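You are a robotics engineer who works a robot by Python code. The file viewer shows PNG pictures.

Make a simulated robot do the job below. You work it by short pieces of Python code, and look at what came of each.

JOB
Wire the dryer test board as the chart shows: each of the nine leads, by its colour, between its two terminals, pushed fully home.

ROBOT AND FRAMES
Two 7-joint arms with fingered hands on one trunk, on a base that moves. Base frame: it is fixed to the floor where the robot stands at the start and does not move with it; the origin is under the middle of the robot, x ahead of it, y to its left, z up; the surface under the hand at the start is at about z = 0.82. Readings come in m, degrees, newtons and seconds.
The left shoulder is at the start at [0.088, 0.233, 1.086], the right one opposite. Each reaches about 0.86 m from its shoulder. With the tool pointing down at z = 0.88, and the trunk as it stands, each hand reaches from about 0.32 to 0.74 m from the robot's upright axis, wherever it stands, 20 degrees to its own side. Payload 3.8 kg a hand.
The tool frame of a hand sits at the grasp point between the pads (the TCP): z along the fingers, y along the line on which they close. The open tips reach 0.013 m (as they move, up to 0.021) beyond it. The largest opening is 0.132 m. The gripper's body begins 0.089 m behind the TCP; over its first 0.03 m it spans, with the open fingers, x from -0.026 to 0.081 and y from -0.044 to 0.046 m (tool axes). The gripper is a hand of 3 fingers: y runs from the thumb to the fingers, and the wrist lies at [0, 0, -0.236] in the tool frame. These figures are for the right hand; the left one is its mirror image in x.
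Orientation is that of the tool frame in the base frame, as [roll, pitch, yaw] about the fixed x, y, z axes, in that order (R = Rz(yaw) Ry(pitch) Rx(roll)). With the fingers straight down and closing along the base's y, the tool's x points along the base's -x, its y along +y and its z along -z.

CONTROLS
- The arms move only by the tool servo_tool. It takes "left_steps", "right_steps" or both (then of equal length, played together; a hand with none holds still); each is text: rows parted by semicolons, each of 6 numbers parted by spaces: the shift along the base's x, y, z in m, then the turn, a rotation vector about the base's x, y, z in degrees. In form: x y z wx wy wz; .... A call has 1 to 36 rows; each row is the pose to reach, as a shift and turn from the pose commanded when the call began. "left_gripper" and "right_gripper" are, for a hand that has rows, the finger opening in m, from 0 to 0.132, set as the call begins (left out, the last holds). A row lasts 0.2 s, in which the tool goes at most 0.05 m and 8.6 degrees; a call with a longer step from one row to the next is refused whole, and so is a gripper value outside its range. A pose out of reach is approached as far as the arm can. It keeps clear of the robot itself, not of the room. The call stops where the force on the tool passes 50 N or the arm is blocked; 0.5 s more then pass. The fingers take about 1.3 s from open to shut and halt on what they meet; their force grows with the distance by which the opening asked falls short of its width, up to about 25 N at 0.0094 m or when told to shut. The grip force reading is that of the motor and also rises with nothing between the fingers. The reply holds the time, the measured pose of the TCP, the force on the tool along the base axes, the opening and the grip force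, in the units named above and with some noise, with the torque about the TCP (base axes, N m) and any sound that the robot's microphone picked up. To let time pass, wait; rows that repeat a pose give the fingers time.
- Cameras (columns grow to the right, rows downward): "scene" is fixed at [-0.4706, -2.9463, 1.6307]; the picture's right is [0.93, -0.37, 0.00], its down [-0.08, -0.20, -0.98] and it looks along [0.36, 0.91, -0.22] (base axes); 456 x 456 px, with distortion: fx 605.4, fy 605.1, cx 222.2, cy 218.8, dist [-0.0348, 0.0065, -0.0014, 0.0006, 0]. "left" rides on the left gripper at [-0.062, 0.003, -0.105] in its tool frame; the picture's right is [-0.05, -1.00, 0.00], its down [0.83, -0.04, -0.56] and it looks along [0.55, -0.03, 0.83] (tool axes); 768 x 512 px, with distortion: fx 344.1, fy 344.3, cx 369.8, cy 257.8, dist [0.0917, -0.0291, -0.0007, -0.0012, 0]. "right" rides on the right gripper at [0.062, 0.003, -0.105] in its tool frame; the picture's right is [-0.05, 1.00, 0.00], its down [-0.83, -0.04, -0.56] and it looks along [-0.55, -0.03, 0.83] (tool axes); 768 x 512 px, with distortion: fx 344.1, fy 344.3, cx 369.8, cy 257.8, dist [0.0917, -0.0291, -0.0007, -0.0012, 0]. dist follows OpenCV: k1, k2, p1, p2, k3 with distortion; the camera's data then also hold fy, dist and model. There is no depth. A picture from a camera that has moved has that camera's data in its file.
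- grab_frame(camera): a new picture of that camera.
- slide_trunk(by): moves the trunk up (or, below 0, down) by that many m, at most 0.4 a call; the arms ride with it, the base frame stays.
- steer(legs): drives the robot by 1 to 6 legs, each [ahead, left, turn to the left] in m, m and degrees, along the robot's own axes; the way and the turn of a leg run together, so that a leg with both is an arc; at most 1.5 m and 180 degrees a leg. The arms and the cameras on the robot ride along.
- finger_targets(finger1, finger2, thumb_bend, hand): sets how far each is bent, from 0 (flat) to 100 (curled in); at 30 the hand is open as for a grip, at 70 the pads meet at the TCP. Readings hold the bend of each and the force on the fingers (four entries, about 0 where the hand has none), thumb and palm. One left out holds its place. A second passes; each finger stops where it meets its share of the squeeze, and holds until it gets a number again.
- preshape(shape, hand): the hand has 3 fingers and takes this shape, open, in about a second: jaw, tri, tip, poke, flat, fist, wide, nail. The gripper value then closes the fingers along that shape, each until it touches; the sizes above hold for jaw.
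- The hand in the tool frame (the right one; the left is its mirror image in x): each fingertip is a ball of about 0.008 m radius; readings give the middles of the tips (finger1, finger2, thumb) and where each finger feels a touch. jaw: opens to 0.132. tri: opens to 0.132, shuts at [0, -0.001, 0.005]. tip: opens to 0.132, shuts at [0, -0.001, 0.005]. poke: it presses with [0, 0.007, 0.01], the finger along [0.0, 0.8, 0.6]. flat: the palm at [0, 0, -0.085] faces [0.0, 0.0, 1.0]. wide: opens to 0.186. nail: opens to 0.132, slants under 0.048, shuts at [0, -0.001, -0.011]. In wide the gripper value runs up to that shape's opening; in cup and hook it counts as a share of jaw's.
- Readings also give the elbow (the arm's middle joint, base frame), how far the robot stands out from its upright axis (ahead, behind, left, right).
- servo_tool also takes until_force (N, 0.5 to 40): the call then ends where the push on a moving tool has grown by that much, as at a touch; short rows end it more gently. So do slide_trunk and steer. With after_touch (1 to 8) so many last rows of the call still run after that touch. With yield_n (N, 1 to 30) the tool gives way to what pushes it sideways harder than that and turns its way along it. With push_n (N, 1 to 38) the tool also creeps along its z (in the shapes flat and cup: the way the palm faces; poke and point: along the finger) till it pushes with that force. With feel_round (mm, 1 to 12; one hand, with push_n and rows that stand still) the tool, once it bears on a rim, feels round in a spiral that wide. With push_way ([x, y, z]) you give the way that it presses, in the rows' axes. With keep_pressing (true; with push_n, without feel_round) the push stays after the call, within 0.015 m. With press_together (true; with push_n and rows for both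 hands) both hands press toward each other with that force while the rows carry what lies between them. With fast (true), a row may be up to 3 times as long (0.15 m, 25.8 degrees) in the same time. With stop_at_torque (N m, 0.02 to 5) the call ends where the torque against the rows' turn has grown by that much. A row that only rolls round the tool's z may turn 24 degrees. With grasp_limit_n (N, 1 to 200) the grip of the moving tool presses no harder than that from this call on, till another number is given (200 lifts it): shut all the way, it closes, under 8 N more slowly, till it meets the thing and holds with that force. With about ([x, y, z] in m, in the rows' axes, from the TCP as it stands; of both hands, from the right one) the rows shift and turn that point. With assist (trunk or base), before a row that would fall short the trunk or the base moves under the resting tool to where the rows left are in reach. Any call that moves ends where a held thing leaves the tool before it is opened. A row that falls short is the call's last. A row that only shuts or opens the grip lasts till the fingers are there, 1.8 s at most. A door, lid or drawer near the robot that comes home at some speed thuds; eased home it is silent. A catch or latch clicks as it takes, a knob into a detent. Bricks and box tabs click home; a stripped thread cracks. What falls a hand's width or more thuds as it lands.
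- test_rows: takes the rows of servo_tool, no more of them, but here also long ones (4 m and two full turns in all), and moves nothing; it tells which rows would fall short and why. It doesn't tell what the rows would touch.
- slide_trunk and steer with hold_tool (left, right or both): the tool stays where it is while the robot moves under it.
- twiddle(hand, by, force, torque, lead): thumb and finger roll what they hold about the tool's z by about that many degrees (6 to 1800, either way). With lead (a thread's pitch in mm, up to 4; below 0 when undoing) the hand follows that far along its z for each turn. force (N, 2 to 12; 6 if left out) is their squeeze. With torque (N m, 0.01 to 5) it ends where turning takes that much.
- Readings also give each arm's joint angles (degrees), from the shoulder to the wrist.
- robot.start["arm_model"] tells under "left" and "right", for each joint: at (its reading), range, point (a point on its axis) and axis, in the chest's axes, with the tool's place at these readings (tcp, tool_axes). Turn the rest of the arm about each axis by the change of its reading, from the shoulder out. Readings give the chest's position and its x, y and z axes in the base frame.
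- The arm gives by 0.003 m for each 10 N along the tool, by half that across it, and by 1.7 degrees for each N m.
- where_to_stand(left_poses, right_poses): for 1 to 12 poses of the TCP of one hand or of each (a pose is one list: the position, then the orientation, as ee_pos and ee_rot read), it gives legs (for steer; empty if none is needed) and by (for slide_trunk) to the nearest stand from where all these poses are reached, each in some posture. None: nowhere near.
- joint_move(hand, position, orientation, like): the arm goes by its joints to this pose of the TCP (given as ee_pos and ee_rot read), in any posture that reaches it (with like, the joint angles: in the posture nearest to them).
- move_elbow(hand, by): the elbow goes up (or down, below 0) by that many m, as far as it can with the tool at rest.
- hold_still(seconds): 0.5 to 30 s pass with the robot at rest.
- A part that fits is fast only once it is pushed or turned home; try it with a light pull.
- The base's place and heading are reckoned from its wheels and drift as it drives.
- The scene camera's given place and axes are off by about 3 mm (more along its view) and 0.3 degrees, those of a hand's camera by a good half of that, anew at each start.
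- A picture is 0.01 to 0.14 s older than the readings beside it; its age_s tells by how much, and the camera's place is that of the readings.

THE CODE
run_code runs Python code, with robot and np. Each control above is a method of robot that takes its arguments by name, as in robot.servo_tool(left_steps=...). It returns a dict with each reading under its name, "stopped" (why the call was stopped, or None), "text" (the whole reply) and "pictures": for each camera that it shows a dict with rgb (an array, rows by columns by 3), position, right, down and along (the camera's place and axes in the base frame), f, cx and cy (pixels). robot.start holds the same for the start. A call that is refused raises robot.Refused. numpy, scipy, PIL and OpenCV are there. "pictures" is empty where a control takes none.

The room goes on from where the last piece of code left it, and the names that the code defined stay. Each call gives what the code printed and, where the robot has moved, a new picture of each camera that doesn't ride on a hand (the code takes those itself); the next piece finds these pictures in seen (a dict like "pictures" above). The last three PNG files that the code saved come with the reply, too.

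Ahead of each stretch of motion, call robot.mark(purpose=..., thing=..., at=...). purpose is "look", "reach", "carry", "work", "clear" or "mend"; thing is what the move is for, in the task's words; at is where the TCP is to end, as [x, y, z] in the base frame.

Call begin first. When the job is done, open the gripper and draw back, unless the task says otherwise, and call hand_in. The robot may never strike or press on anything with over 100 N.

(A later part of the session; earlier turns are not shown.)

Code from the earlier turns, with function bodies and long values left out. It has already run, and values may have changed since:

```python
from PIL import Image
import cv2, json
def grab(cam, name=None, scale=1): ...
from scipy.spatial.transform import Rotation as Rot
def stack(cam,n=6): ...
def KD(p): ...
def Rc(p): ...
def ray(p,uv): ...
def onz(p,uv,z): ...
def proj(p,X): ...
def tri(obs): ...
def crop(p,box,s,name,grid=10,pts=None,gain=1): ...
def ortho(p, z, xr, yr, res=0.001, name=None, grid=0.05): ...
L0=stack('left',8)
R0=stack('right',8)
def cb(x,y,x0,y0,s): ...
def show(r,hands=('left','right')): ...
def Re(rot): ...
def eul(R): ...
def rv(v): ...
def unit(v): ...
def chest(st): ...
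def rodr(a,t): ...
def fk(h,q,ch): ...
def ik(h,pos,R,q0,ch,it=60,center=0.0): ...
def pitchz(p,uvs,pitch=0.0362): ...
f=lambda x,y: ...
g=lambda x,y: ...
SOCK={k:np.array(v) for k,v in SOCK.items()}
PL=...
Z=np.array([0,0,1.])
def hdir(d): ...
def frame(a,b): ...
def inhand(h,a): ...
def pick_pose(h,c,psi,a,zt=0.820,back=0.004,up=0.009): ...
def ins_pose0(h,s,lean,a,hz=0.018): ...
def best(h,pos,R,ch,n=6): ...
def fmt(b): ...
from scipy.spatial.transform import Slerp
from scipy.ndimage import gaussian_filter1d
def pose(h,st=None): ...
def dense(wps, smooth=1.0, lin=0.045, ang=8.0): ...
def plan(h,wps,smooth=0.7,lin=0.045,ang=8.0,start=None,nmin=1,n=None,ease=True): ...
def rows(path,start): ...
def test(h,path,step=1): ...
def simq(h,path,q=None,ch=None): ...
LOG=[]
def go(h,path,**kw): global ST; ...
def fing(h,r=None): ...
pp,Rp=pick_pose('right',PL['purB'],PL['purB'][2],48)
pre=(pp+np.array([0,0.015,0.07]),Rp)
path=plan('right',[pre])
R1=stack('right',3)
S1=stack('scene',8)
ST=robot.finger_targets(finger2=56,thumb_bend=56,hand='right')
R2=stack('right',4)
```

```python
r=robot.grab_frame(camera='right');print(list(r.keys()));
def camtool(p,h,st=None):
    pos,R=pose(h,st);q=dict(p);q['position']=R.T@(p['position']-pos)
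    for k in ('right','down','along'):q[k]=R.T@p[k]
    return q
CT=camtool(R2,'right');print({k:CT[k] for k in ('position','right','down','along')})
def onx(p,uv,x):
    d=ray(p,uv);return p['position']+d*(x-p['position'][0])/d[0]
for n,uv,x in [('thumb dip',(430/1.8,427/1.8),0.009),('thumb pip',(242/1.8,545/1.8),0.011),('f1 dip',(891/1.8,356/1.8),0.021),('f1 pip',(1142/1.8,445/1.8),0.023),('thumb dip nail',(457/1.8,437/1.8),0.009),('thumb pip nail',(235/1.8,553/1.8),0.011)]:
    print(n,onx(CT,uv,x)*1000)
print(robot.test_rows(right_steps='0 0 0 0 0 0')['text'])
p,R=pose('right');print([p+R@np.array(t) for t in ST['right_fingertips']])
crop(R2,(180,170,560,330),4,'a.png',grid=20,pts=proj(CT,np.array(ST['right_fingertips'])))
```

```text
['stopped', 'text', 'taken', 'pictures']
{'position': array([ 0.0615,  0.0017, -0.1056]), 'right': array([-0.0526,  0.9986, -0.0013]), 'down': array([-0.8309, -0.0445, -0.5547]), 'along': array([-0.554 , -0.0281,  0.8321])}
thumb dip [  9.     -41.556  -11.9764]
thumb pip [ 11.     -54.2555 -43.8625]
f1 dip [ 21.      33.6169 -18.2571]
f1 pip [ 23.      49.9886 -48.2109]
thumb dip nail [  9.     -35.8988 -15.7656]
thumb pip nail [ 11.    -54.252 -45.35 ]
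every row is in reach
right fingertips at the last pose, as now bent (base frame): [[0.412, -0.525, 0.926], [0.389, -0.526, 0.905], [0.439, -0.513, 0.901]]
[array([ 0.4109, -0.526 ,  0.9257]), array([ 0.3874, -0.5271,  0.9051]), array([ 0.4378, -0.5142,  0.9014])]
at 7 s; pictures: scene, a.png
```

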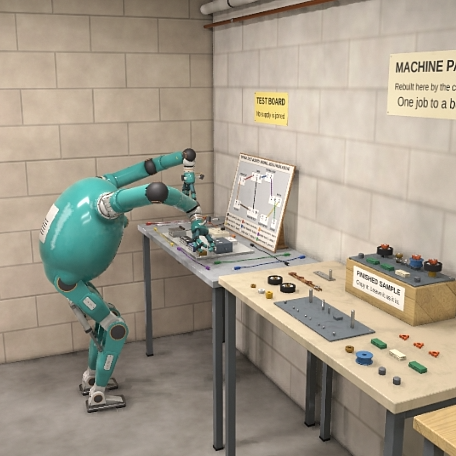

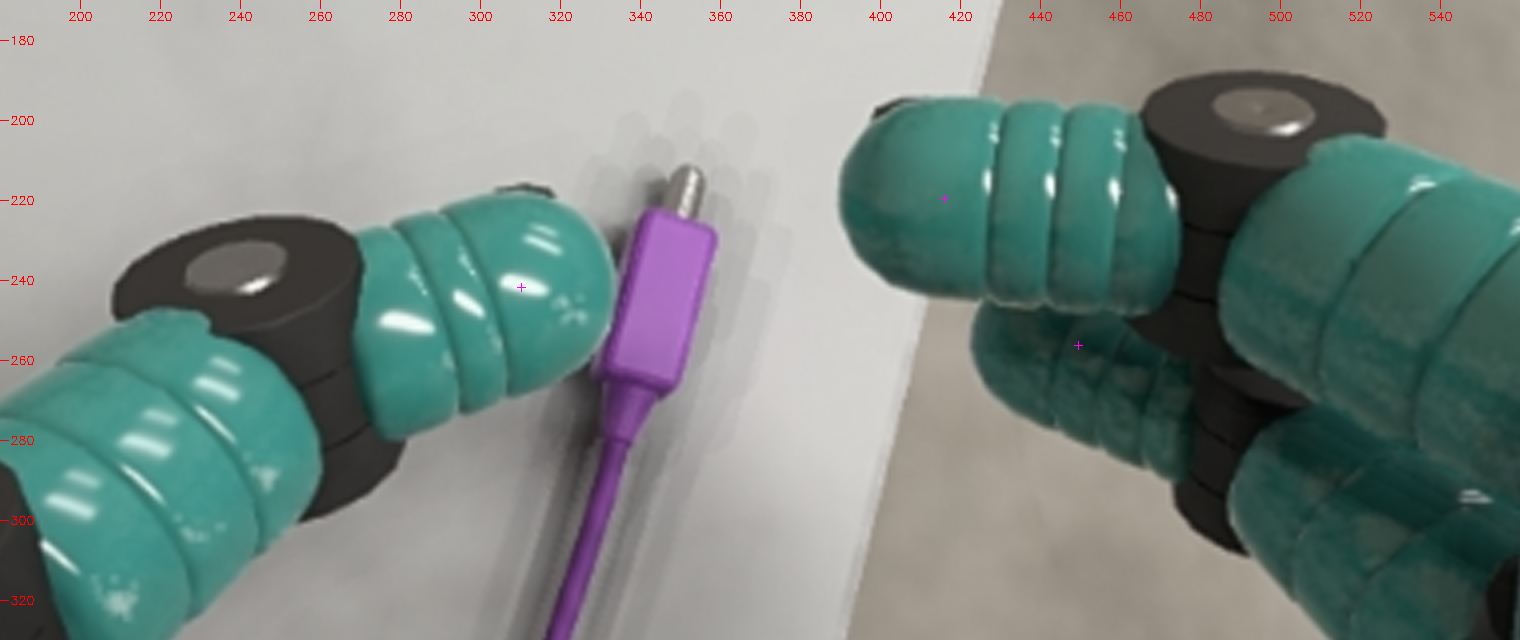

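```python
from scipy.spatial import ConvexHull
from scipy.optimize import least_squares
from scipy.ndimage import map_coordinates, gaussian_filter
DIM=dict(L=0.025,W=0.012,H=0.012,r=0.0015,pl=0.011,pr=0.0025)
def fib(n):
    i=np.arange(n)+.5;ph=np.arccos(1-2*i/n);th=np.pi*(1+5**.5)*i;return np.c_[np.cos(th)*np.sin(ph),np.sin(th)*np.sin(ph),np.cos(ph)]
SPH=np.r_[fib(160),np.eye(3),-np.eye(3)]
SGN=np.array([[a,b,c] for a in(1,-1) for b in(1,-1) for c in(1,-1)],float)
def parts(D):
    c=SGN*(np.array([D['L'],D['W'],D['H']])/2-D['r'])
    box=(c[:,None]+D['r']*SPH[None]).reshape(-1,3)
    t=np.linspace(0,2*np.pi,48,endpoint=False);ring=np.c_[0*t,np.cos(t),np.sin(t)]
    pin=np.r_[ring*D['pr']+[D['L']/2,0,0],SPH*D['pr']+[D['L']/2+D['pl']-D['pr'],0,0]]
    return box,pin
def fingerballs(h,st=None,tips=None):
    # occluding balls in the tool frame
    tips=np.array((st or ST)[h+'_fingertips']) if tips is None else tips;out=[]
    for i,t in enumerate(tips):
        sg=-1 if i==2 else 1
        d=np.array([0,sg*0.0205,-0.007]) if t[2]<-0.008 else np.array([0,sg*0.0185,-0.011])
        for k in np.linspace(0,1,5): out.append((t+k*d,0.0088+0.002*k))
        for k in np.linspace(0,1,5): out.append((t+d+k*np.array([0,sg*0.015,-0.03]),0.0115))
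    return out
def occl(p,X,balls):
    o=p['position'];d=X-o;L=np.linalg.norm(d,axis=1);d=d/L[:,None];m=np.zeros(len(X),bool)
    for c,r in balls:
        t=d@(c-o);m|=(np.sum((c-o)**2)-t*t<r*r)&(t<L+0.004)
    return m
def silh(p,c,R,D,balls=(),step=1.5):
    out=[];P=parts(D);UV=[proj(p,c+q@R.T) for q in P];HS=[ConvexHull(u) for u in UV]
    for k in (0,1):
        v=HS[k].vertices;u=UV[k][v];u2=np.roll(u,-1,0);seg=np.linalg.norm(u2-u,axis=1);s=np.r_[0,np.cumsum(seg)]
        ss=np.arange(0,s[-1],step*(0.5 if k else 1));i=np.searchsorted(s,ss,'right')-1;f=(ss-s[i])/seg[i]
        i0=v[i];i1=np.roll(v,-1)[i];tg=(u2-u)[i]/seg[i,None];n=np.c_[tg[:,1],-tg[:,0]]
        X=P[k][i0]*(1-f[:,None])+P[k][i1]*f[:,None];uv=proj(p,c+X@R.T)
        ins=(uv@HS[1-k].equations[:,:2].T+HS[1-k].equations[:,2]).max(1)<1.0
        ok=~ins&~occl(p,c+X@R.T,balls)&(uv[:,0]>3)&(uv[:,0]<p['rgb'].shape[1]-4)&(uv[:,1]>3)&(uv[:,1]<p['rgb'].shape[0]-4)
        if k==0:
            a=proj(p,c+R@[-D['L']/2,0,0]);b=proj(p,c+R@[-D['L']/2-0.01,0,0]);sc=p['f']/np.linalg.norm(c-p['position'])
            t=np.clip((uv-a)@(b-a)/((b-a)@(b-a)),0,1.5);ok&=np.linalg.norm(uv-a-t[:,None]*(b-a),axis=1)>0.0042*sc
        out.append((i0[ok],i1[ok],f[ok],n[ok],uv[ok]))
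    return out
def edges(p,uv,n,rng,kind):
    if 'sm' not in p: p['sm']=gaussian_filter(p['rgb'].astype(np.float32),(0.6,0.6,0))
    t=np.arange(-rng-1,rng+1.01,0.25);pts=uv[:,None]+t[None,:,None]*n[:,None]
    I=np.stack([map_coordinates(p['sm'][...,k],[pts[...,1],pts[...,0]],order=1,mode='nearest') for k in range(3)],-1)
    g=I[:,4:]-I[:,:-4];t=t[2:-2];lum=g.mean(-1);chrom=np.linalg.norm(g-lum[...,None],axis=-1)
    m=(np.abs(lum)*0.35+chrom*1.5) if kind=='c' else (np.abs(lum)+chrom*0.5)
    m=m*np.exp(-0.5*(t/(rng*1.1))**2);j=m.argmax(1)
    return t[j],m[np.arange(len(j)),j]
def fitplug(views,fun,x0,sig,kind='c',rngs=(6,4,3,2,1.5),pinw=0.6):
    # fun(x)->(c,R,D); views: list of (p,balls)
    x=np.array(x0,float);x0=x.copy();sig=np.array(sig,float)
    for rng in rngs:
        c,R,D=fun(x);data=[]
        for p,balls in views:
            for k,(i0,i1,f,n,uv) in enumerate(silh(p,c,R,D,balls)):
                if len(uv)==0:continue
                t,m=edges(p,uv,n,rng,kind if k==0 else 'l');w=np.clip(m/15,0,1)*(pinw if k else 1)
                data.append((p,k,i0,i1,f,n,uv+t[:,None]*n,w))
        def res(y):
            c,R,D=fun(x0+y*sig);P=parts(D);o=[]
            for p,k,i0,i1,f,n,tg,w in data:
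                X=P[k][i0]*(1-f[:,None])+P[k][i1]*f[:,None];e=((proj(p,c+X@R.T)-tg)*n).sum(1);s=max(0.5,rng/4)
                o.append(w*np.sign(e)*np.sqrt(np.log1p((e/s)**2)))
            return np.r_[np.concatenate(o),y]
        so=least_squares(res,(x-x0)/sig,method='lm',x_scale=1.0,max_nfev=150);x=x0+so.x*sig
    e=so.fun[:-len(x)]
    return x,float(np.sqrt(np.mean(e**2))),np.sqrt(np.diag(np.linalg.inv(so.jac.T@so.jac)))*sig
def overlay(p,c,R,D=None,balls=(),size=0.028,out=440,extra=None):
    D=D or DIM;u=proj(p,c+R@[0.004,0,0]);hw=max(16,size*p['f']/np.linalg.norm(c-p['position']));hw=int(hw);s=out/(2*hw)
    x0,y0=int(u[0])-hw,int(u[1])-hw;im=crop(p,(x0,y0,x0+2*hw,y0+2*hw),s,None,grid=20,pts=extra)
    for i0,i1,f,n,uv in silh(p,c,R,D,balls,step=2.0):
        for q in uv: cv2.circle(im,(int(round((q[0]-x0)*s)),int(round((q[1]-y0)*s))),1,(0,255,255),-1)
    return cv2.resize(im,(out,out))
def wballs(h,st=None):
    p,R=pose(h,st);return [(p+R@c,r) for c,r in fingerballs(h,st)]
def flat(x,y,psi,z,D=None): return np.array([x,y,z]),rv([0,0,psi]),D or DIM
def fun(x):
    D=dict(DIM,L=x[6],W=x[7],H=x[8],pl=x[9],pr=x[10],r=x[11]);return D
cp=onz(R2,(344,245),0.832);cbl=onz(R2,(156,76),0.832);print(cp,cbl)
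res=[]
for p,c,psi,b in [(R2,cp,-84,wballs('right')),(R2,cbl,186,wballs('right')),(L0,np.array([0.473,0.168]),191,())]:
    F=lambda x:flat(x[0],x[1],x[2],0.82+x[5]/2,dict(DIM,L=x[3],W=x[4],H=x[5],pl=x[6],pr=x[7]))
    x,rms,sd=fitplug([(p,b)],F,[c[0],c[1],psi,0.025,0.012,0.012,0.011,0.0025],[.003,.003,8,.002,.002,.002,.002,.001]);print(x*[1,1,1,1e3,1e3,1e3,1e3,1e3],rms)
    res.append(overlay(p,*F(x),b))
Image.fromarray(np.hstack(res)).save('a.png')
```

```text
[ 0.4174 -0.5388  0.832 ] [ 0.5369 -0.5876  0.832 ]
[  0.4165  -0.54   -87.6401  25.5479  11.5023  11.3938   8.8136   0.7676] 0.44032105745973643
[  0.5373  -0.5879 187.1404  25.4634  11.7083  11.5037  10.9979   0.0231] 0.3014940315350979
[  0.4727   0.1682 193.2422  25.0727  11.1119  12.2623   8.5258   1.0913] 0.3049375259227014
at 7 s; pictures: a.png
```

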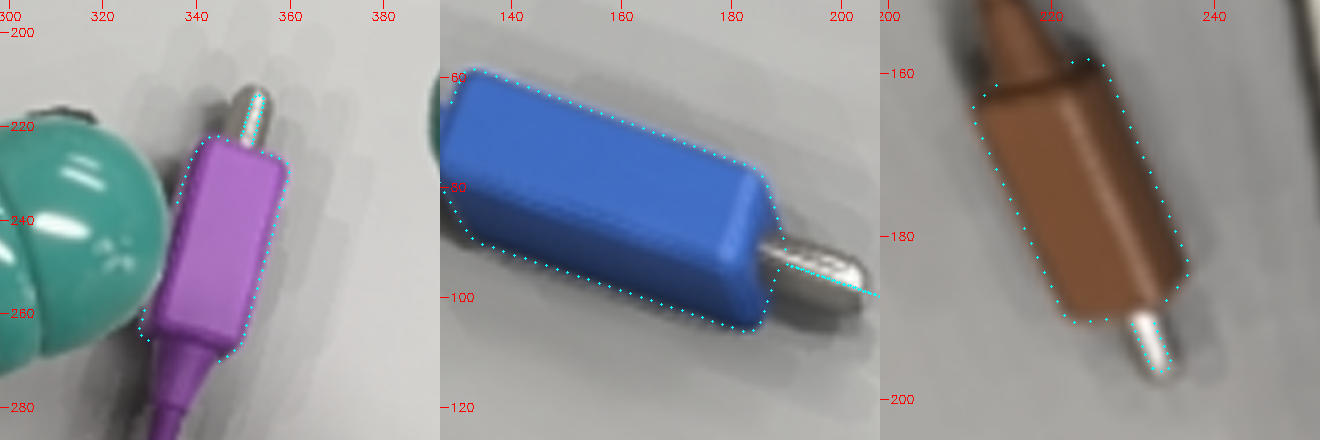

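```python
DIM=dict(L=0.0247,W=0.011,H=0.011,r=0.0015,pl=0.010,pr=0.0024)
def edges(p,uv,n,rng,kind):
    if 'sm' not in p: p['sm']=gaussian_filter(p['rgb'].astype(np.float32),(0.6,0.6,0))
    t=np.arange(-rng-1,rng+1.01,0.25);pts=uv[:,None]+t[None,:,None]*n[:,None]
    I=np.stack([map_coordinates(p['sm'][...,k],[pts[...,1],pts[...,0]],order=1,mode='nearest') for k in range(3)],-1)
    g=I[:,4:]-I[:,:-4];t=t[2:-2];lum=g@[0.3,0.59,0.11];chrom=np.linalg.norm(g-lum[...,None],axis=-1)
    m=(np.abs(lum)*(0.35 if rng>2.5 else 1.0)+chrom*(1.5 if rng>2.5 else 0.8)) if kind=='c' else (np.abs(lum)+chrom*0.5)
    m=m*np.exp(-0.5*(t/(rng*1.1))**2);j=m.argmax(1)
    return t[j],m[np.arange(len(j)),j]
ST=robot.finger_targets(finger2=62,thumb_bend=61,hand='right');fing('right');print(ST['t'],ST['stopped'])
R3=stack('right',4);crop(R3,(180,170,560,330),3,'a.png',grid=20,pts=proj(camtool(R3,'right'),np.array(ST['right_fingertips'])))
```

```text
right tips mm [[11.7, 13.5, -10.7], [-12.2, 21.5, 5.6], [0.5, -24.3, 4.9]] bend [72.0, 62.0, 61.0] ff [0.0, 0.0, 0.1, 0.0, 0.1, 0.0] gap 0.0268 F [-0.3, 0.2, 0.1]
7.9 None
at 8 s; pictures: scene, a.png
```

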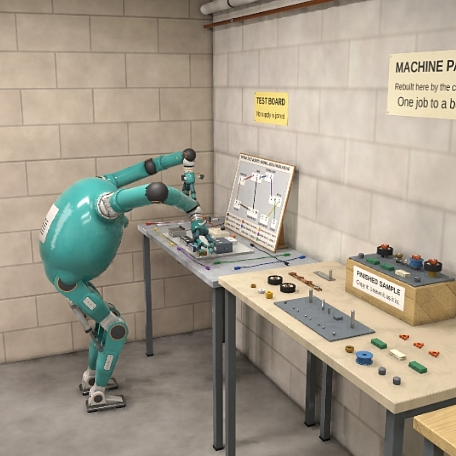

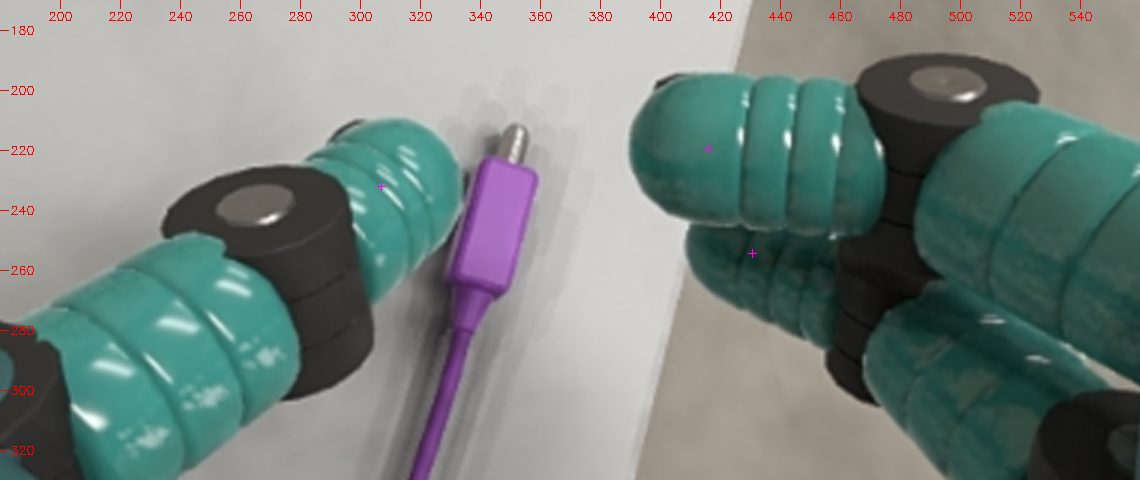

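```python
TH=np.radians(27.5);A0=48
PC={'right':np.array([-0.0059,-0.0005,0.0048]),'left':np.array([0.0056,-0.0005,0.0048])}
ZT=0.820
def fitflat(views,c,psi,zt=None,kind='c',sz=0.0004,rngs=(6,4,3,2,1.5)):
    zt=ZT if zt is None else zt
    F=lambda x:flat(x[0],x[1],x[2],x[3])
    x,rms,sd=fitplug(views,F,[c[0],c[1],psi,zt+0.0055],[.004,.004,8,sz],kind,rngs)
    print('plug',x.round(4),'rms %.2f'%rms);return x
x=fitflat([(R3,wballs('right'))],(0.4165,-0.540),-87.6)
ST=robot.finger_targets(finger2=64.5,thumb_bend=66,hand='right');fing('right')
pp,Rp=pick_pose('right',x,x[2],A0,ZT,0.0055,0.0088)
r=go('right',plan('right',[(pp+[0,0,0.016],Rp)],lin=0.03))
R4=stack('right',4);b=wballs('right')
x=fitflat([(R4,b)],x,x[2])
x2=fitflat([(R4,b),(R3,wballs('right',dict(ST,right_ee_pos=LOG[-2][2],right_ee_rot=LOG[-2][3]))),(R0,())],x,x[2],sz=0.005,rngs=(2,1.5))
Image.fromarray(overlay(R4,*flat(*x),b,size=0.04,out=700)).save('a.png')
```

```text
plug [  0.4162  -0.5406 -85.8921   0.8256] rms 0.48
right tips mm [[11.7, 13.5, -10.7], [-12.2, 18.7, 5.4], [0.5, -15.9, 4.1]] bend [72.0, 64.0, 66.0] ff [0.1, 0.1, 0.1, 0.0, 0.0, 0.0] gap 0.0203 F [0.2, 0.6, 0.1]
t 9.9 right pos [ 0.4188 -0.534   0.8529] err mm [0.7 1.  0.8] deg 0.2 F [-0.2, -0.3, 0.5] q [ 130   96 -128  122   58  -94 -156]
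plug [  0.4151  -0.5429 -84.025    0.8252] rms 0.77
plug [  0.4157  -0.542  -84.4626   0.827 ] rms 0.78
at 10 s; pictures: scene, a.png
```

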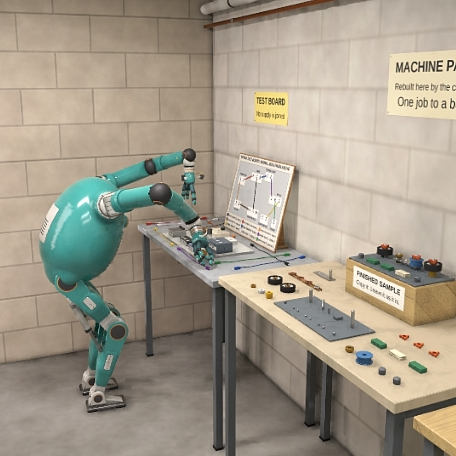

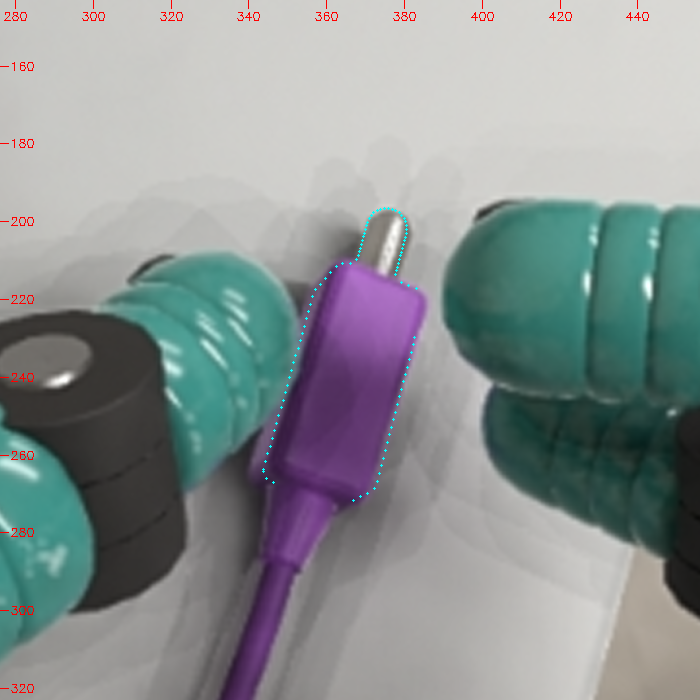

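```python
print(camtool(R4,'right')['position'],camtool(R4,'right')['along'],camtool(R4,'right')['right'])
st3=dict(ST,right_ee_pos=LOG[-2][2],right_ee_rot=LOG[-2][3]);print(camtool(R3,'right',st3)['position'],camtool(R3,'right',st3)['along'])
R4=stack('right',6);print(camtool(R4,'right')['position'])
ims=[]
for p,b in [(R3,wballs('right',st3)),(R4,wballs('right'))]:
    F=lambda x:flat(x[0],x[1],x[2],0.82+x[5]/2,dict(DIM,L=x[3],W=x[4],H=x[5],pl=x[6]))
    y,rms,sd=fitplug([(p,b)],F,[0.4158,-0.5415,-87,0.025,0.0115,0.0115,0.010],[.003,.003,8,.002,.002,.002,.002],rngs=(5,4,3,3,2,1.5));print(y*[1,1,1,1e3,1e3,1e3,1e3],rms)
    ims.append(overlay(p,*F(y),b,out=600))
Image.fromarray(np.hstack(ims)).save('a.png')
```

```text
[ 0.0633  0.0032 -0.1051] [-0.5563 -0.0274  0.8305] [-0.0498  0.9987 -0.0004]
[ 0.0617  0.002  -0.1061] [-0.5552 -0.0299  0.8311]
[ 0.0633  0.0032 -0.1051]
[  0.4164  -0.5415 -84.4888  23.7416  11.654    9.8451   9.112 ] 0.6066886365653389
[  0.4161  -0.5413 -86.25    25.2731  11.3493  13.6717   9.9119] 0.49571713704778814
at 10 s; pictures: a.png
```

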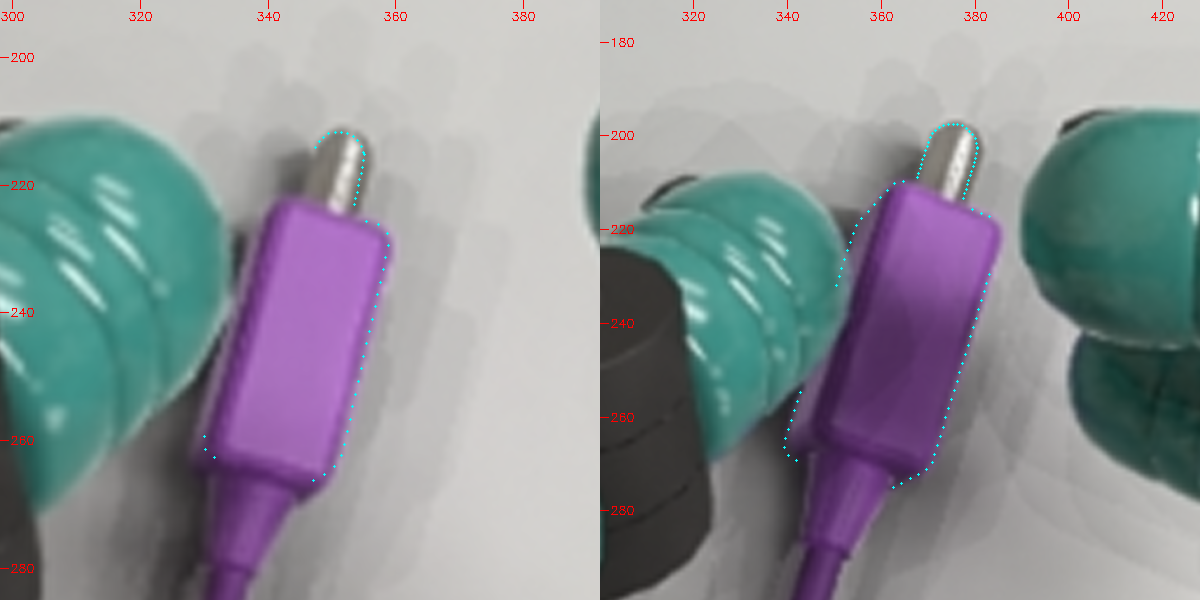

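```python
MOUNT={'right':camtool(R0,'right',robot.start),'left':camtool(L0,'left',robot.start)}
for h in MOUNT: MOUNT[h].pop('sm',None);print(h,[MOUNT[h][k] for k in ('position','right','down','along')])
def toolof(p,h):
    R=Rc(p)@Rc(MOUNT[h]).T;return p['position']-R@MOUNT[h]['position'],R
def look(h,n=4):
    p=stack(h,n);p['tool']=toolof(p,h);p['tips']=np.array(ST[h+'_fingertips']);p['hand']=h
    p['balls']=[(p['tool'][0]+p['tool'][1]@c,r) for c,r in fingerballs(h)]
    ST[h+'_ee_pos']=p['tool'][0].tolist();ST[h+'_ee_rot']=eul(p['tool'][1]).tolist()
    return p
print('read',pose('right')[0]);R4=look('right',4);print('settled',R4['tool'][0],'target',pp+[0,0,0.016],'cmd',pp+[0.0014,0.0009,0.0161])
print('R3 settled',toolof(R3,'right')[0],'cmd',pre[0])
tp,TR=R4['tool'];print('balls',[tp+TR@t for t in R4['tips']])
xp=np.array([0.4162,-0.5412,-86.0])
pp,Rp=pick_pose('right',xp,xp[2],A0,ZT,0.0055,0.0088)
path=[(pp+[0,0,z],Rp) for z in (0.011,0.007,0.005,0.004,0.003,0.002,0.001,0,-0.001,-0.002,-0.003)]
r=go('right',path,until_force=2.5);fing('right');print(r['text'][:300])
R5=look('right');tp,TR=R5['tool'];print('settled',tp,'balls',[tp+TR@t for t in R5['tips']])
x=fitflat([(R5,R5['balls'])],xp,xp[2])
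Image.fromarray(overlay(R5,*flat(*x),R5['balls'],size=0.04,out=700)).save('a.png')
```

```text
right [array([ 0.0613,  0.0029, -0.1066]), array([-0.0495,  0.9988, -0.0005]), array([-0.8298, -0.0414, -0.5565]), array([-0.5558, -0.0271,  0.8309])]
left [array([-0.0614,  0.004 , -0.1053]), array([-0.0536, -0.9985,  0.0011]), array([ 0.83  , -0.0451, -0.5559]), array([ 0.5552, -0.0289,  0.8313])]
read [ 0.4188 -0.534   0.8529]
settled [ 0.4196 -0.5363  0.8533] target [ 0.4181 -0.535   0.8521] cmd [ 0.4195 -0.5341  0.8522]
R3 settled [ 0.4192 -0.5234  0.9054] cmd [ 0.4194 -0.5222  0.906 ]
balls [array([ 0.4133, -0.5398,  0.8728]), array([ 0.3976, -0.5404,  0.848 ]), array([ 0.4338, -0.5337,  0.8454])]
STOPPED stopped in row 7 (right hand): the force on the tool changed by as much as was asked; the commanded pose now lies on the row's line, as far along as the tool got
t 11.8 right pos [ 0.4191 -0.533   0.8396] err mm [1.  2.6 6.5] deg 0.2 F [-1.5, -0.3, 2.4] q [ 128   95 -128  122   57  -92 -154]
right tips mm [[11.7, 13.5, -10.7], [-12.2, 18.7, 5.4], [0.5, -15.9, 4.1]] bend [72.0, 64.0, 66.0] ff [0.0, 0.0, 0.0, 0.0, 2.7, 0.1] gap 0.0203 F [-1.5, -0.3, 2.4]
t: 11.8
left_ee_pos: [0.5308, 0.0401, 1.023]
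left_ee_rot: [180.0, 0.0, -180.0]
left_force: [0.7, -0.8, -0.9]
left_ft_torque: [0.0, 0.0, 0.01]
left_finger_gap: 0.1317
left_gripper_force: 0.0
left_shape: jaw
left_bend: [30.0, 30.0, 30.0]
left_finger forces: [0.0, 0.1, 0.1, 0.1, 0.1, 0.0]
left_fingerti
settled [ 0.4181 -0.5359  0.8398] balls [array([ 0.4117, -0.5395,  0.8593]), array([ 0.3961, -0.5401,  0.8345]), array([ 0.4323, -0.5334,  0.832 ])]
plug [  0.4155  -0.5419 -82.5546   0.8254] rms 0.74
at 12 s; pictures: scene, a.png
```

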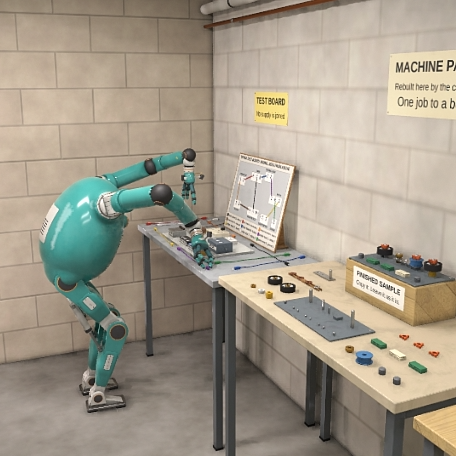

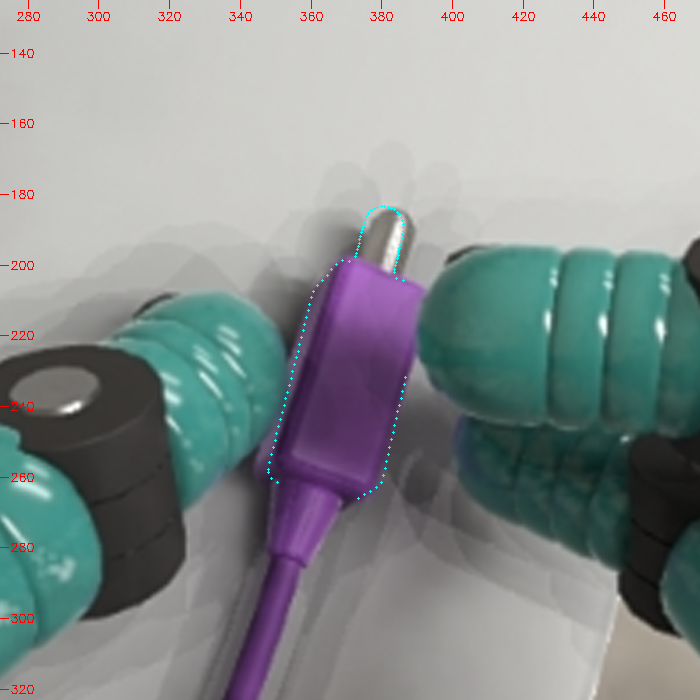

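```python
print('\n'.join(l for l in r['text'].split('\n') if not l.startswith('left')))
for i in range(3):
    g_=robot.grab_frame(camera='right');print(g_['text'],g_['taken'],g_['pictures']['right']['position'],g_['pictures']['right']['along'])
p_,R_,P_,A_=fk('right',r['right_joint angles'],chest(r));print('fk',p_,eul(R_),'cam-derived',R5['tool'][0],eul(R5['tool'][1]))
```

```text
t: 11.8
right_ee_pos: [0.4191, -0.533, 0.8396]
right_ee_rot: [152.9, -41.3, -48.0]
right_force: [-1.5, -0.3, 2.4]
right_ft_torque: [-0.02, -0.04, -0.02]
right_finger_gap: 0.0203
right_gripper_force: 1.5
right_shape: fingers
right_bend: [72.0, 64.0, 66.0]
right_finger forces: [0.0, 0.0, 0.0, 0.0, 2.7, 0.1]
right_fingertips: [[0.0117, 0.0135, -0.0107], [-0.0122, 0.0187, 0.0054], [0.0005, -0.0159, 0.0041]]
right_touch: [-, -, [-0.0039, -0.0177, 0.0153]]
right_joint angles: [127.9, 95.1, -127.7, 121.6, 56.7, -92.0, -154.1]
right_elbow: [0.2195, -0.516, 1.1637]
right joints allow a turn about the tool's z of: [330.0, -20.0]
trunk travel left (down, up): [-0.377, 0.105]
robot x, y, heading: [-0.0034, -0.002, 0.0]
stands out: [0.618, 0.28, 0.361, 0.597]
chest position: [0.0415, -0.0013, 1.0754]
chest axes: [[0.8942, -0.0002, -0.4477], [0.0001, 1.0, -0.0002], [0.4477, 0.0002, 0.8942]]
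stopped in row 7 (right hand): the force on the tool changed by as much as was asked; the commanded pose now lies on the row's line, as far along as the tool got
taken  [ 0.4405 -0.492   0.9525] [-0.2095 -0.2973 -0.9315]
taken  [ 0.4405 -0.492   0.9525] [-0.2095 -0.2973 -0.9315]
taken  [ 0.4405 -0.492   0.9525] [-0.2095 -0.2973 -0.9315]
fk [ 0.4196 -0.535   0.8391] [152.8458 -41.3189 -48.0993] cam-derived [ 0.4181 -0.5359  0.8398] [152.8912 -41.4785 -48.1347]
at 12 s; pictures: none, as the robot has not moved
```

```python
ZT=0.821
def naildrop(a): a=np.radians(a);return 0.0047*np.sin(a)+0.0112*np.cos(a)
A1=56;xp=np.array([0.4157,-0.5416,-85.5])
pp,Rp=pick_pose('right',xp,xp[2],A1,ZT,0.0052,naildrop(A1)+0.0008)
p0,R0_=pose('right');print(pp-p0)
r=go('right',plan('right',[(pp,Rp)],nmin=2));fing('right');print(r.get('right_touch'))
R6=look('right',2);tp,TR=R6['tool'];print('settled',tp,'target',pp,'balls',[tp+TR@t for t in R6['tips']])
ST=robot.finger_targets(finger2=73,thumb_bend=69.5,hand='right');fing('right');print(ST['stopped'],ST.get('right_touch'),ST['right_gripper_force'],ST['right_ee_pos'])
R7=look('right');tp,TR=R7['tool'];print('settled',tp,'balls',[tp+TR@t for t in R7['tips']])
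x=fitflat([(R7,R7['balls'])],xp,xp[2],sz=0.002)
Image.fromarray(overlay(R7,*flat(*x),R7['balls'],size=0.04,out=700)).save('a.png')
```

```text
[-0.0006  0.0006 -0.0006]
t 12.7 right pos [ 0.4191 -0.533   0.84  ] err mm [1.6 2.3 0.8] deg 0.6 F [0.1, 2.2, 3.7] q [ 125   90 -129  123   52  -97 -148]
right tips mm [[11.7, 13.5, -10.7], [-12.2, 18.7, 5.4], [-0.1, -15.7, 4.7]] bend [72.0, 64.0, 66.0] ff [0.0, 0.0, 0.1, 0.0, 3.4, 0.1] gap 0.0204 F [0.1, 2.2, 3.7]
[None, None, [-0.0048, -0.018, 0.0152]]
settled [ 0.418  -0.5346  0.8401] target [ 0.4175 -0.5353  0.8392] balls [array([ 0.4114, -0.5356,  0.8599]), array([ 0.3961, -0.5397,  0.8352]), array([ 0.4318, -0.5331,  0.8314])]
right tips mm [[11.7, 13.5, -10.7], [-11.5, 9.6, 3.8], [0.3, -10.9, 1.9]] bend [72.0, 69.0, 67.0] ff [0.1, 10.0, 0.0, 0.0, 9.8, 0.1] gap 0.0154 F [-0.5, -0.4, 0.0]
None [None, [-0.0091, 0.0051, 0.0033], [-0.0034, -0.0062, 0.0027]] 10.1 [0.4189, -0.5326, 0.8383]
settled [ 0.4186 -0.5347  0.8388] balls [array([ 0.4121, -0.5358,  0.8585]), array([ 0.4048, -0.5358,  0.8319]), array([ 0.4283, -0.5328,  0.8337])]
plug [  0.4152  -0.543  -78.7657   0.8251] rms 0.66
at 14 s; pictures: scene, a.png
```

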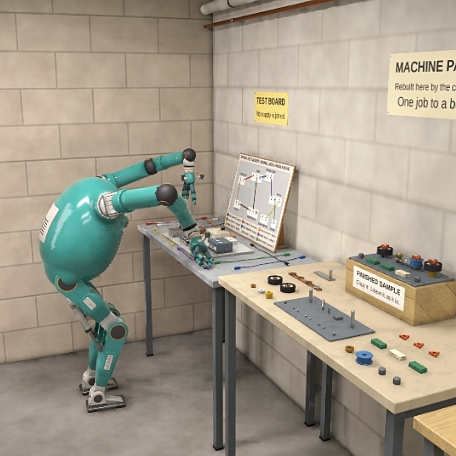

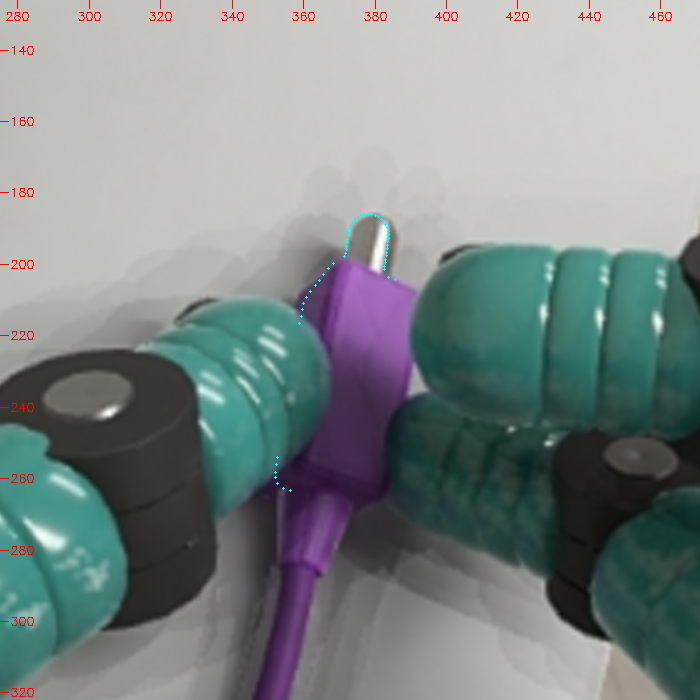

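```python
def wrist(p,R): return p-0.236*R[:,2]
pi,Ri=ins_pose0('right',SOCK['M1'],-135,A1)
robot.mark(purpose='carry',thing='purple lead, to motor 1',at=[float(v) for v in pi])
p0,Rq=pose('right');GR=(p0,Rq)
r=go('right',[(p0+[0,0.0005,0.005],Rq),(p0+[0,0.003,0.014],Rq),(p0+[0,0.012,0.03],Rq),(p0+[0,0.022,0.045],Rq)]);fing('right');print(r.get('right_touch'))
R8=look('right')
a=crop(R7,(320,170,440,290),5,None);b=crop(R8,(320,170,440,290),5,None);Image.fromarray(np.hstack([a,b])).save('a.png')
```

```text
t 15.1 right pos [ 0.4193 -0.5109  0.8824] err mm [ 0.7  1.8 -1.4] deg 0.5 F [-0.5, -0.3, -0.2] q [ 130   91 -126  126   57 -104 -151]
right tips mm [[11.7, 13.5, -10.7], [-12.3, 9.1, 4.0], [0.3, -10.9, 1.9]] bend [72.0, 70.0, 66.0] ff [0.0, 10.0, 0.0, 0.1, 9.9, 0.1] gap 0.0154 F [-0.5, -0.3, -0.2]
[None, [-0.0088, 0.0054, 0.0029], [-0.0031, -0.0058, 0.0032]]
at 15 s; pictures: scene, a.png
```

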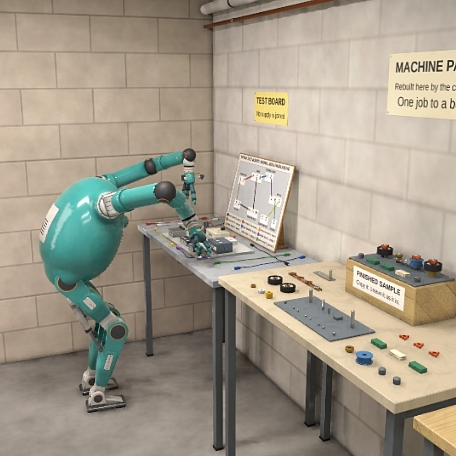

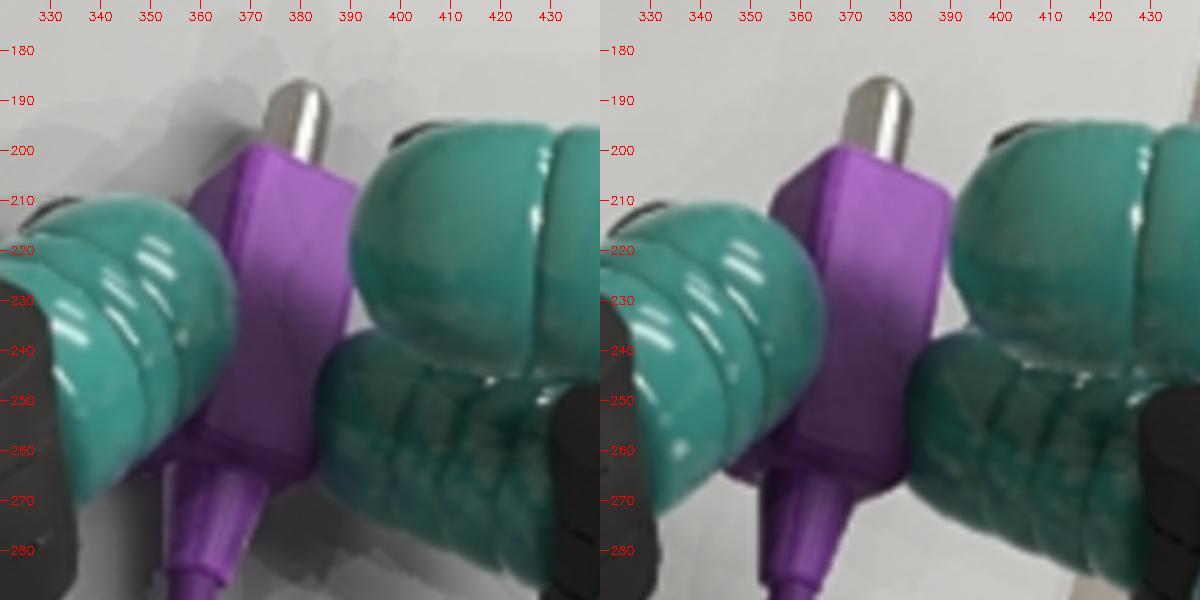

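```python
def totool(p):
    q=dict(MOUNT[p['hand']]);q['rgb']=p['rgb'];q['balls']=fingerballs(p['hand'],tips=p['tips']);q['tips']=p['tips'];return q
def ballfit(p,c,a0,a1,r=0.0082):
    # circle fit of a fingertip over the image angles a0..a1; returns the ray and distance
    c=np.array(c,float)
    for rng in (4,2.5,1.5):
        d=unit(c-p['position']);e1=unit(np.cross(p['down'],d));e2=np.cross(d,e1);an=np.radians(np.linspace(a0,a1,50))
        ring=np.cos(an)[:,None]*e1+np.sin(an)[:,None]*e2
        uv=proj(p,c+r*ring);n=uv-proj(p,c);n/=np.linalg.norm(n,axis=1)[:,None]
        t,m=edges(p,uv,n,rng,'l');rs_=ray(p,uv+t[:,None]*n);dist=np.linalg.norm(c-p['position'])
        f=lambda y:(np.linalg.norm(np.cross(rs_,c+y[0]*e1+y[1]*e2-p['position']),axis=1)-y[2])*1e3
        so=least_squares(f,[0,0,r],loss='soft_l1',f_scale=0.1,x_scale=1e-3);c=c+so.x[0]*e1+so.x[1]*e2;r=so.x[2]
    return c,r,np.std(so.fun)
for nm,p,tips,i,a0,a1 in [('R8 f1',R8,R8['tips'],0,120,235),('R2 f1',R2,[[.0117,.0135,-.0107]],0,115,235),('R2 th',R2,[[.0006,-.0221,-.0024]],0,-60,60),('R1 th',R1,[[0,-.0152,-.0121]],0,-20,80),('R1 f2',R1,[[-.0122,.0146,-.011]],0,115,230),('R8 th',R8,R8['tips'],2,-120,-40)]:
    q=dict(MOUNT['right']);q['rgb']=p['rgb'];c,r_,s=ballfit(q,tips[i],a0,a1);print(nm,((c-tips[i])@Rc(q)*1e3).round(2),round(r_*1e3,2),round(s,2))
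def creases(p,c,R,D,balls,step=2.0):
    hd=np.array([D['L'],D['W'],D['H']])/2;o=R.T@(p['position']-c);X=[];T=[]
    for sy in(1,-1):
        for sz in(1,-1):
            e=np.array([0,sy*(hd[1]-0.29*D['r']),sz*(hd[2]-0.29*D['r'])]);v=unit(o-e)
            if v[1]*sy>0.25 and v[2]*sz>0.25:
                for t in np.linspace(-hd[0]+0.002,hd[0]-0.002,25):X.append(e+[t,0,0])
    if not X:return np.zeros((0,3))
    X=np.array(X);return X[~occl(p,c+X@R.T,balls)]
def boxdist(c,R,D,x):
    q=np.abs(R.T@(x-c))-np.array([D['L'],D['W'],D['H']])/2;return np.linalg.norm(np.maximum(q,0))
def fitplug(views,fun,x0,sig,kind='c',rngs=(6,4,3,2,1.5),pinw=0.6,extra=None,xs=None):
    x0=np.array(x0,float);x=x0.copy() if xs is None else np.array(xs,float);sig=np.array(sig,float)
    for rng in rngs:
        c,R,D=fun(x);data=[]
        for p,balls in views:
            for k,(i0,i1,f,n,uv) in enumerate(silh(p,c,R,D,balls)):
                if len(uv)==0:continue
                if k==1: n_=n;t,m=edges_pin(p,uv,n,rng)
                else: t,m=edges(p,uv,n,rng,kind)
                w=np.clip(m/15,0,1)*(pinw if k else 1)
                data.append((p,k,i0,i1,f,n,uv+t[:,None]*n,w))
        def res(y):
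            c,R,D=fun(x0+y*sig);P=parts(D);o=[]
            for p,k,i0,i1,f,n,tg,w in data:
                X=P[k][i0]*(1-f[:,None])+P[k][i1]*f[:,None];e=((proj(p,c+X@R.T)-tg)*n).sum(1);s=max(0.5,rng/4)
                o.append(w*np.sign(e)*np.sqrt(np.log1p((e/s)**2)))
            return np.r_[np.concatenate(o),extra(c,R,D) if extra else [],y]
        so=least_squares(res,(x-x0)/sig,method='lm',x_scale=1.0,max_nfev=200);x=x0+so.x*sig
    e=so.fun[:-len(x)]
    return x,float(np.sqrt(np.mean(e**2))),np.sqrt(np.diag(np.linalg.inv(so.jac.T@so.jac)))*sig
def edges_pin(p,uv,n,rng):
    # outermost clear change from the background
    if 'sm' not in p: p['sm']=gaussian_filter(p['rgb'].astype(np.float32),(0.6,0.6,0))
    t=np.arange(-rng-1,rng+1.01,0.25);pts=uv[:,None]+t[None,:,None]*n[:,None]
    I=np.stack([map_coordinates(p['sm'][...,k],[pts[...,1],pts[...,0]],order=1,mode='nearest') for k in range(3)],-1)
    m=np.linalg.norm(I[:,4:]-I[:,:-4],axis=-1)/1.73;t=t[2:-2]
    pk=np.zeros_like(m,bool);pk[:,1:-1]=(m[:,1:-1]>=m[:,2:])&(m[:,1:-1]>=m[:,:-2])&(m[:,1:-1]>np.maximum(7,0.3*m.max(1))[:,None])
    j=np.where(pk.any(1),m.shape[1]-1-pk[:,::-1].argmax(1),m.argmax(1))
    return t[j],m[np.arange(len(j)),j]*pk.any(1)
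def fun(x):
    return flat(x[0],x[1],x[2],x[3],dict(DIM,L=x[4],W=x[5],H=x[6],pl=x[7],pr=x[8],r=x[9]))
R3['balls']=wballs('right',st3)
for views,c in [([(R4,R4['balls']),(R3,R3['balls']),(R2,R3['balls']),(R5,R5['balls'])],[0.416,-0.5415,-86]),([(R2,())],[0.5373,-0.5879,187])]:
    x,rms,sd=fitplug(views,fun,c+[0.8268,0.0247,0.0115,0.0115,0.010,0.0024,0.0015],[.003,.003,5,.002 if len(views)>1 else .0002,.002,.002,.002,.002,.0003,.0005],rngs=(3,3,2,2,1.5))
    print(x[:4],(x[4:]*1e3).round(2),round(rms,2),(sd*1e3).round(2))
```

```text
R8 f1 [ 1.15  0.63 -0.07] 7.92 0.14
R2 f1 [ 0.9   0.53 -0.05] 7.74 0.11
R2 th [1.22 1.3  0.29] 8.31 0.12
R1 th [ 0.15 -0.46  0.02] 9.95 0.12
R1 f2 [-0.19 -0.26  0.04] 7.76 0.14
R8 th [-0.39  3.23  0.3 ] 11.23 0.13
[  0.4177  -0.5376 -86.6256   0.8355] [23.46 10.87 11.08  9.41  2.47  1.27] 0.52 [  0.09   0.19 118.14   0.51   0.3    0.13   0.42   0.2    0.05   0.33]
[  0.5368  -0.5873 187.3948   0.8268] [25.5  11.84 11.56  9.78  2.69  1.67] 0.36 [  0.12   0.12 262.33   0.2    0.24   0.27   0.32   0.23   0.12   0.33]
at 15 s; pictures: none, as the robot has not moved
```

```python
DIM=dict(L=0.0252,W=0.0117,H=0.0117,r=0.0015,pl=0.010,pr=0.0026)
def tipof(c,R): return c+R[:,0]*(DIM['L']/2+DIM['pl'])
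def fithand(p,prior,kind='c',sig=(0.003,0.003,0.0012,12,2.5,6),rngs=(6,4,3,2,1.5),xs=None):
    q=totool(p);c0_,R0_=prior
    F=lambda x:(c0_+R0_@x[:3],R0_@rv(x[3:]),DIM)
    x,rms,sd=fitplug([(q,q['balls'])],F,np.zeros(6),sig,kind,rngs,pinw=0.8,xs=xs)
    c,R,_=F(x);mid=(p['tips'][1]+p['tips'][2])/2
    print('in hand: d mm',(x[:3]*1e3).round(1),'deg',x[3:].round(1),'rms %.2f'%rms,'pinch in plug mm',(R.T@(mid-c)*1e3).round(1),'balls y',[round(float((R.T@(t-c))[1]*1e3),1) for t in p['tips'][1:]])
    return c,R,q
def prior_from_table(x,tool):
    c,R,_=flat(*x);return tool[1].T@(c-tool[0]),tool[1].T@R
pr0=prior_from_table([0.4157,-0.5416,-85.5,0.8268],R7['tool'])
c7,Rp7,q7=fithand(R7,pr0,xs=[0,0,0,-10,0,0]);c8,Rp8,q8=fithand(R8,pr0,xs=[0,0,0,-10,0,0])
c9,Rp9,q9=fithand(R8,pr0,xs=[0,0,0,14,0,0])
Image.fromarray(np.hstack([overlay(q7,c7,Rp7,None,q7['balls']),overlay(q8,c8,Rp8,None,q8['balls']),overlay(q9,c9,Rp9,None,q9['balls'])])).save('a.png')
```

```text
in hand: d mm [ 0.5 -0.2 -0. ] deg [10.6  1.7  4.3] rms 0.57 pinch in plug mm [-7.7  3.3  5.3] balls y [-8.5, 15.1]
in hand: d mm [ 0.3 -0.1 -0.4] deg [-14.4  -1.7   0.2] rms 0.52 pinch in plug mm [-7.6  0.   6.4] balls y [-11.0, 11.1]
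in hand: d mm [-2.3  1.8  1.8] deg [ 7.5 -2.1  5.4] rms 0.40 pinch in plug mm [-5.   0.6  3.9] balls y [-11.2, 12.4]
at 15 s; pictures: a.png
```

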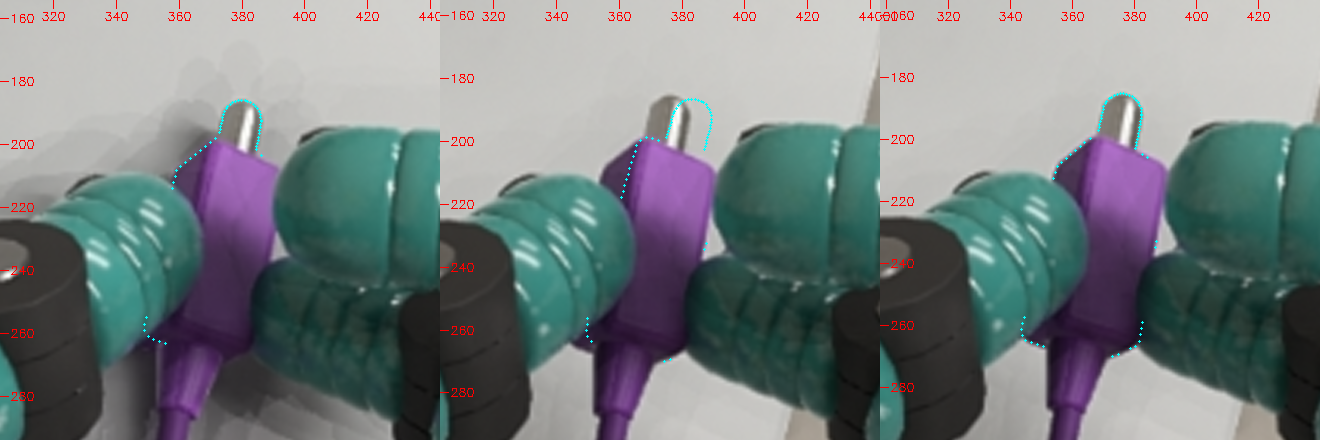

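```python
def fingerballs(h,st=None,tips=None):
    tips=np.array((st or ST)[h+'_fingertips']) if tips is None else tips;out=[]
    off=Rc(MOUNT[h])@FOFF[h]
    for i,t in enumerate(tips):
        sg=-1 if i==2 else 1;t=t+off
        d=np.array([0,sg*0.0205,-0.007]) if t[2]<-0.008 else np.array([0,sg*0.012,-0.018])
        for k in np.linspace(0,1,5): out.append((t+k*d,0.0084+0.002*k))
        for k in np.linspace(0,1,5): out.append((t+d+k*np.array([0,sg*0.015,-0.03]),0.0115))
    return out
FOFF={'right':np.array([0.0009,0.0005,0]),'left':np.zeros(3)}
def ins_pose(held,s,lean,hz,tilt=None):
    c,Rp=held;R=frame(-Z,hdir(lean))@frame(Rp[:,0],unit(np.cross(Rp[:,0],np.cross(held_u(held),Rp[:,0])))).T
    return s+hz*Z-R@tipof(c,Rp),R
def held_u(held): return held[1][:,2]
c9,Rp9,q9=fithand(R8,pr0,xs=[-0.002,0.0015,0.0015,9,0,5]);HELD=(c9,Rp9)
ph,Rh=ins_pose(HELD,SOCK['M1'],-135,0.02)
p0,Rq=pose('right')
Rm=Slerp([0,1],Rot.from_matrix([Rq,Rh]))([0.3,0.8]).as_matrix()
path=plan('right',[([0.44,-0.43,0.945],Rm[0]),([0.525,-0.31,0.965],Rm[1]),(ph+[0,0,0.012],Rh),(ph,Rh)])
print(len(path),simq('right',path),test('right',path)[:200])
for p,R in path[::2]: print(p,wrist(p,R),'cam',p+R@MOUNT['right']['position'],'dA %.3f'%np.linalg.norm(p-[0.395,-0.197,0.826]))
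```

```text
in hand: d mm [-2.3  1.8  1.9] deg [ 7.4 -2.2  5.3] rms 0.37 pinch in plug mm [-5.   0.6  3.9] balls y [-11.3, 12.4]
14 {'q': array([  99.,   95.,  -72.,  102.,  122.,  -53., -147.]), 'err': np.float64(0.0), 'margin': 10, 'endm': 25, 'dq': 9, 'elbow': array([ 0.22, -0.53,  1.14])} every row is in reach
right fingertips at the last pose, as now bent (base frame): [[0.546, -0.29, 0.925], [0.558, -0.264, 0.928], [0.575, -0.28, 0.926]]
[ 0.4226 -0.5008  0.893 ] [ 0.4104 -0.3155  1.0386] cam [ 0.4436 -0.4502  1.0031] dA 0.312
[ 0.4332 -0.4579  0.9244] [ 0.4267 -0.3129  1.1105] cam [ 0.4505 -0.4378  1.0445] dA 0.281
[ 0.4496 -0.4173  0.9464] [ 0.4422 -0.3216  1.162 ] cam [ 0.4597 -0.4286  1.0684] dA 0.257
[ 0.4753 -0.3802  0.9533] [ 0.4605 -0.339   1.1852] cam [ 0.4753 -0.4216  1.0691] dA 0.237
[ 0.5015 -0.3432  0.9594] [ 0.4732 -0.3579  1.1933] cam [ 0.4892 -0.4111  1.0613] dA 0.225
[ 0.5286 -0.3091  0.9603] [ 0.482  -0.3768  1.1816] cam [ 0.5029 -0.3979  1.0415] dA 0.220
[ 0.5591 -0.285   0.937 ] [ 0.4905 -0.3988  1.132 ] cam [ 0.5197 -0.3876  0.9923] dA 0.217
at 15 s; pictures: scene
```

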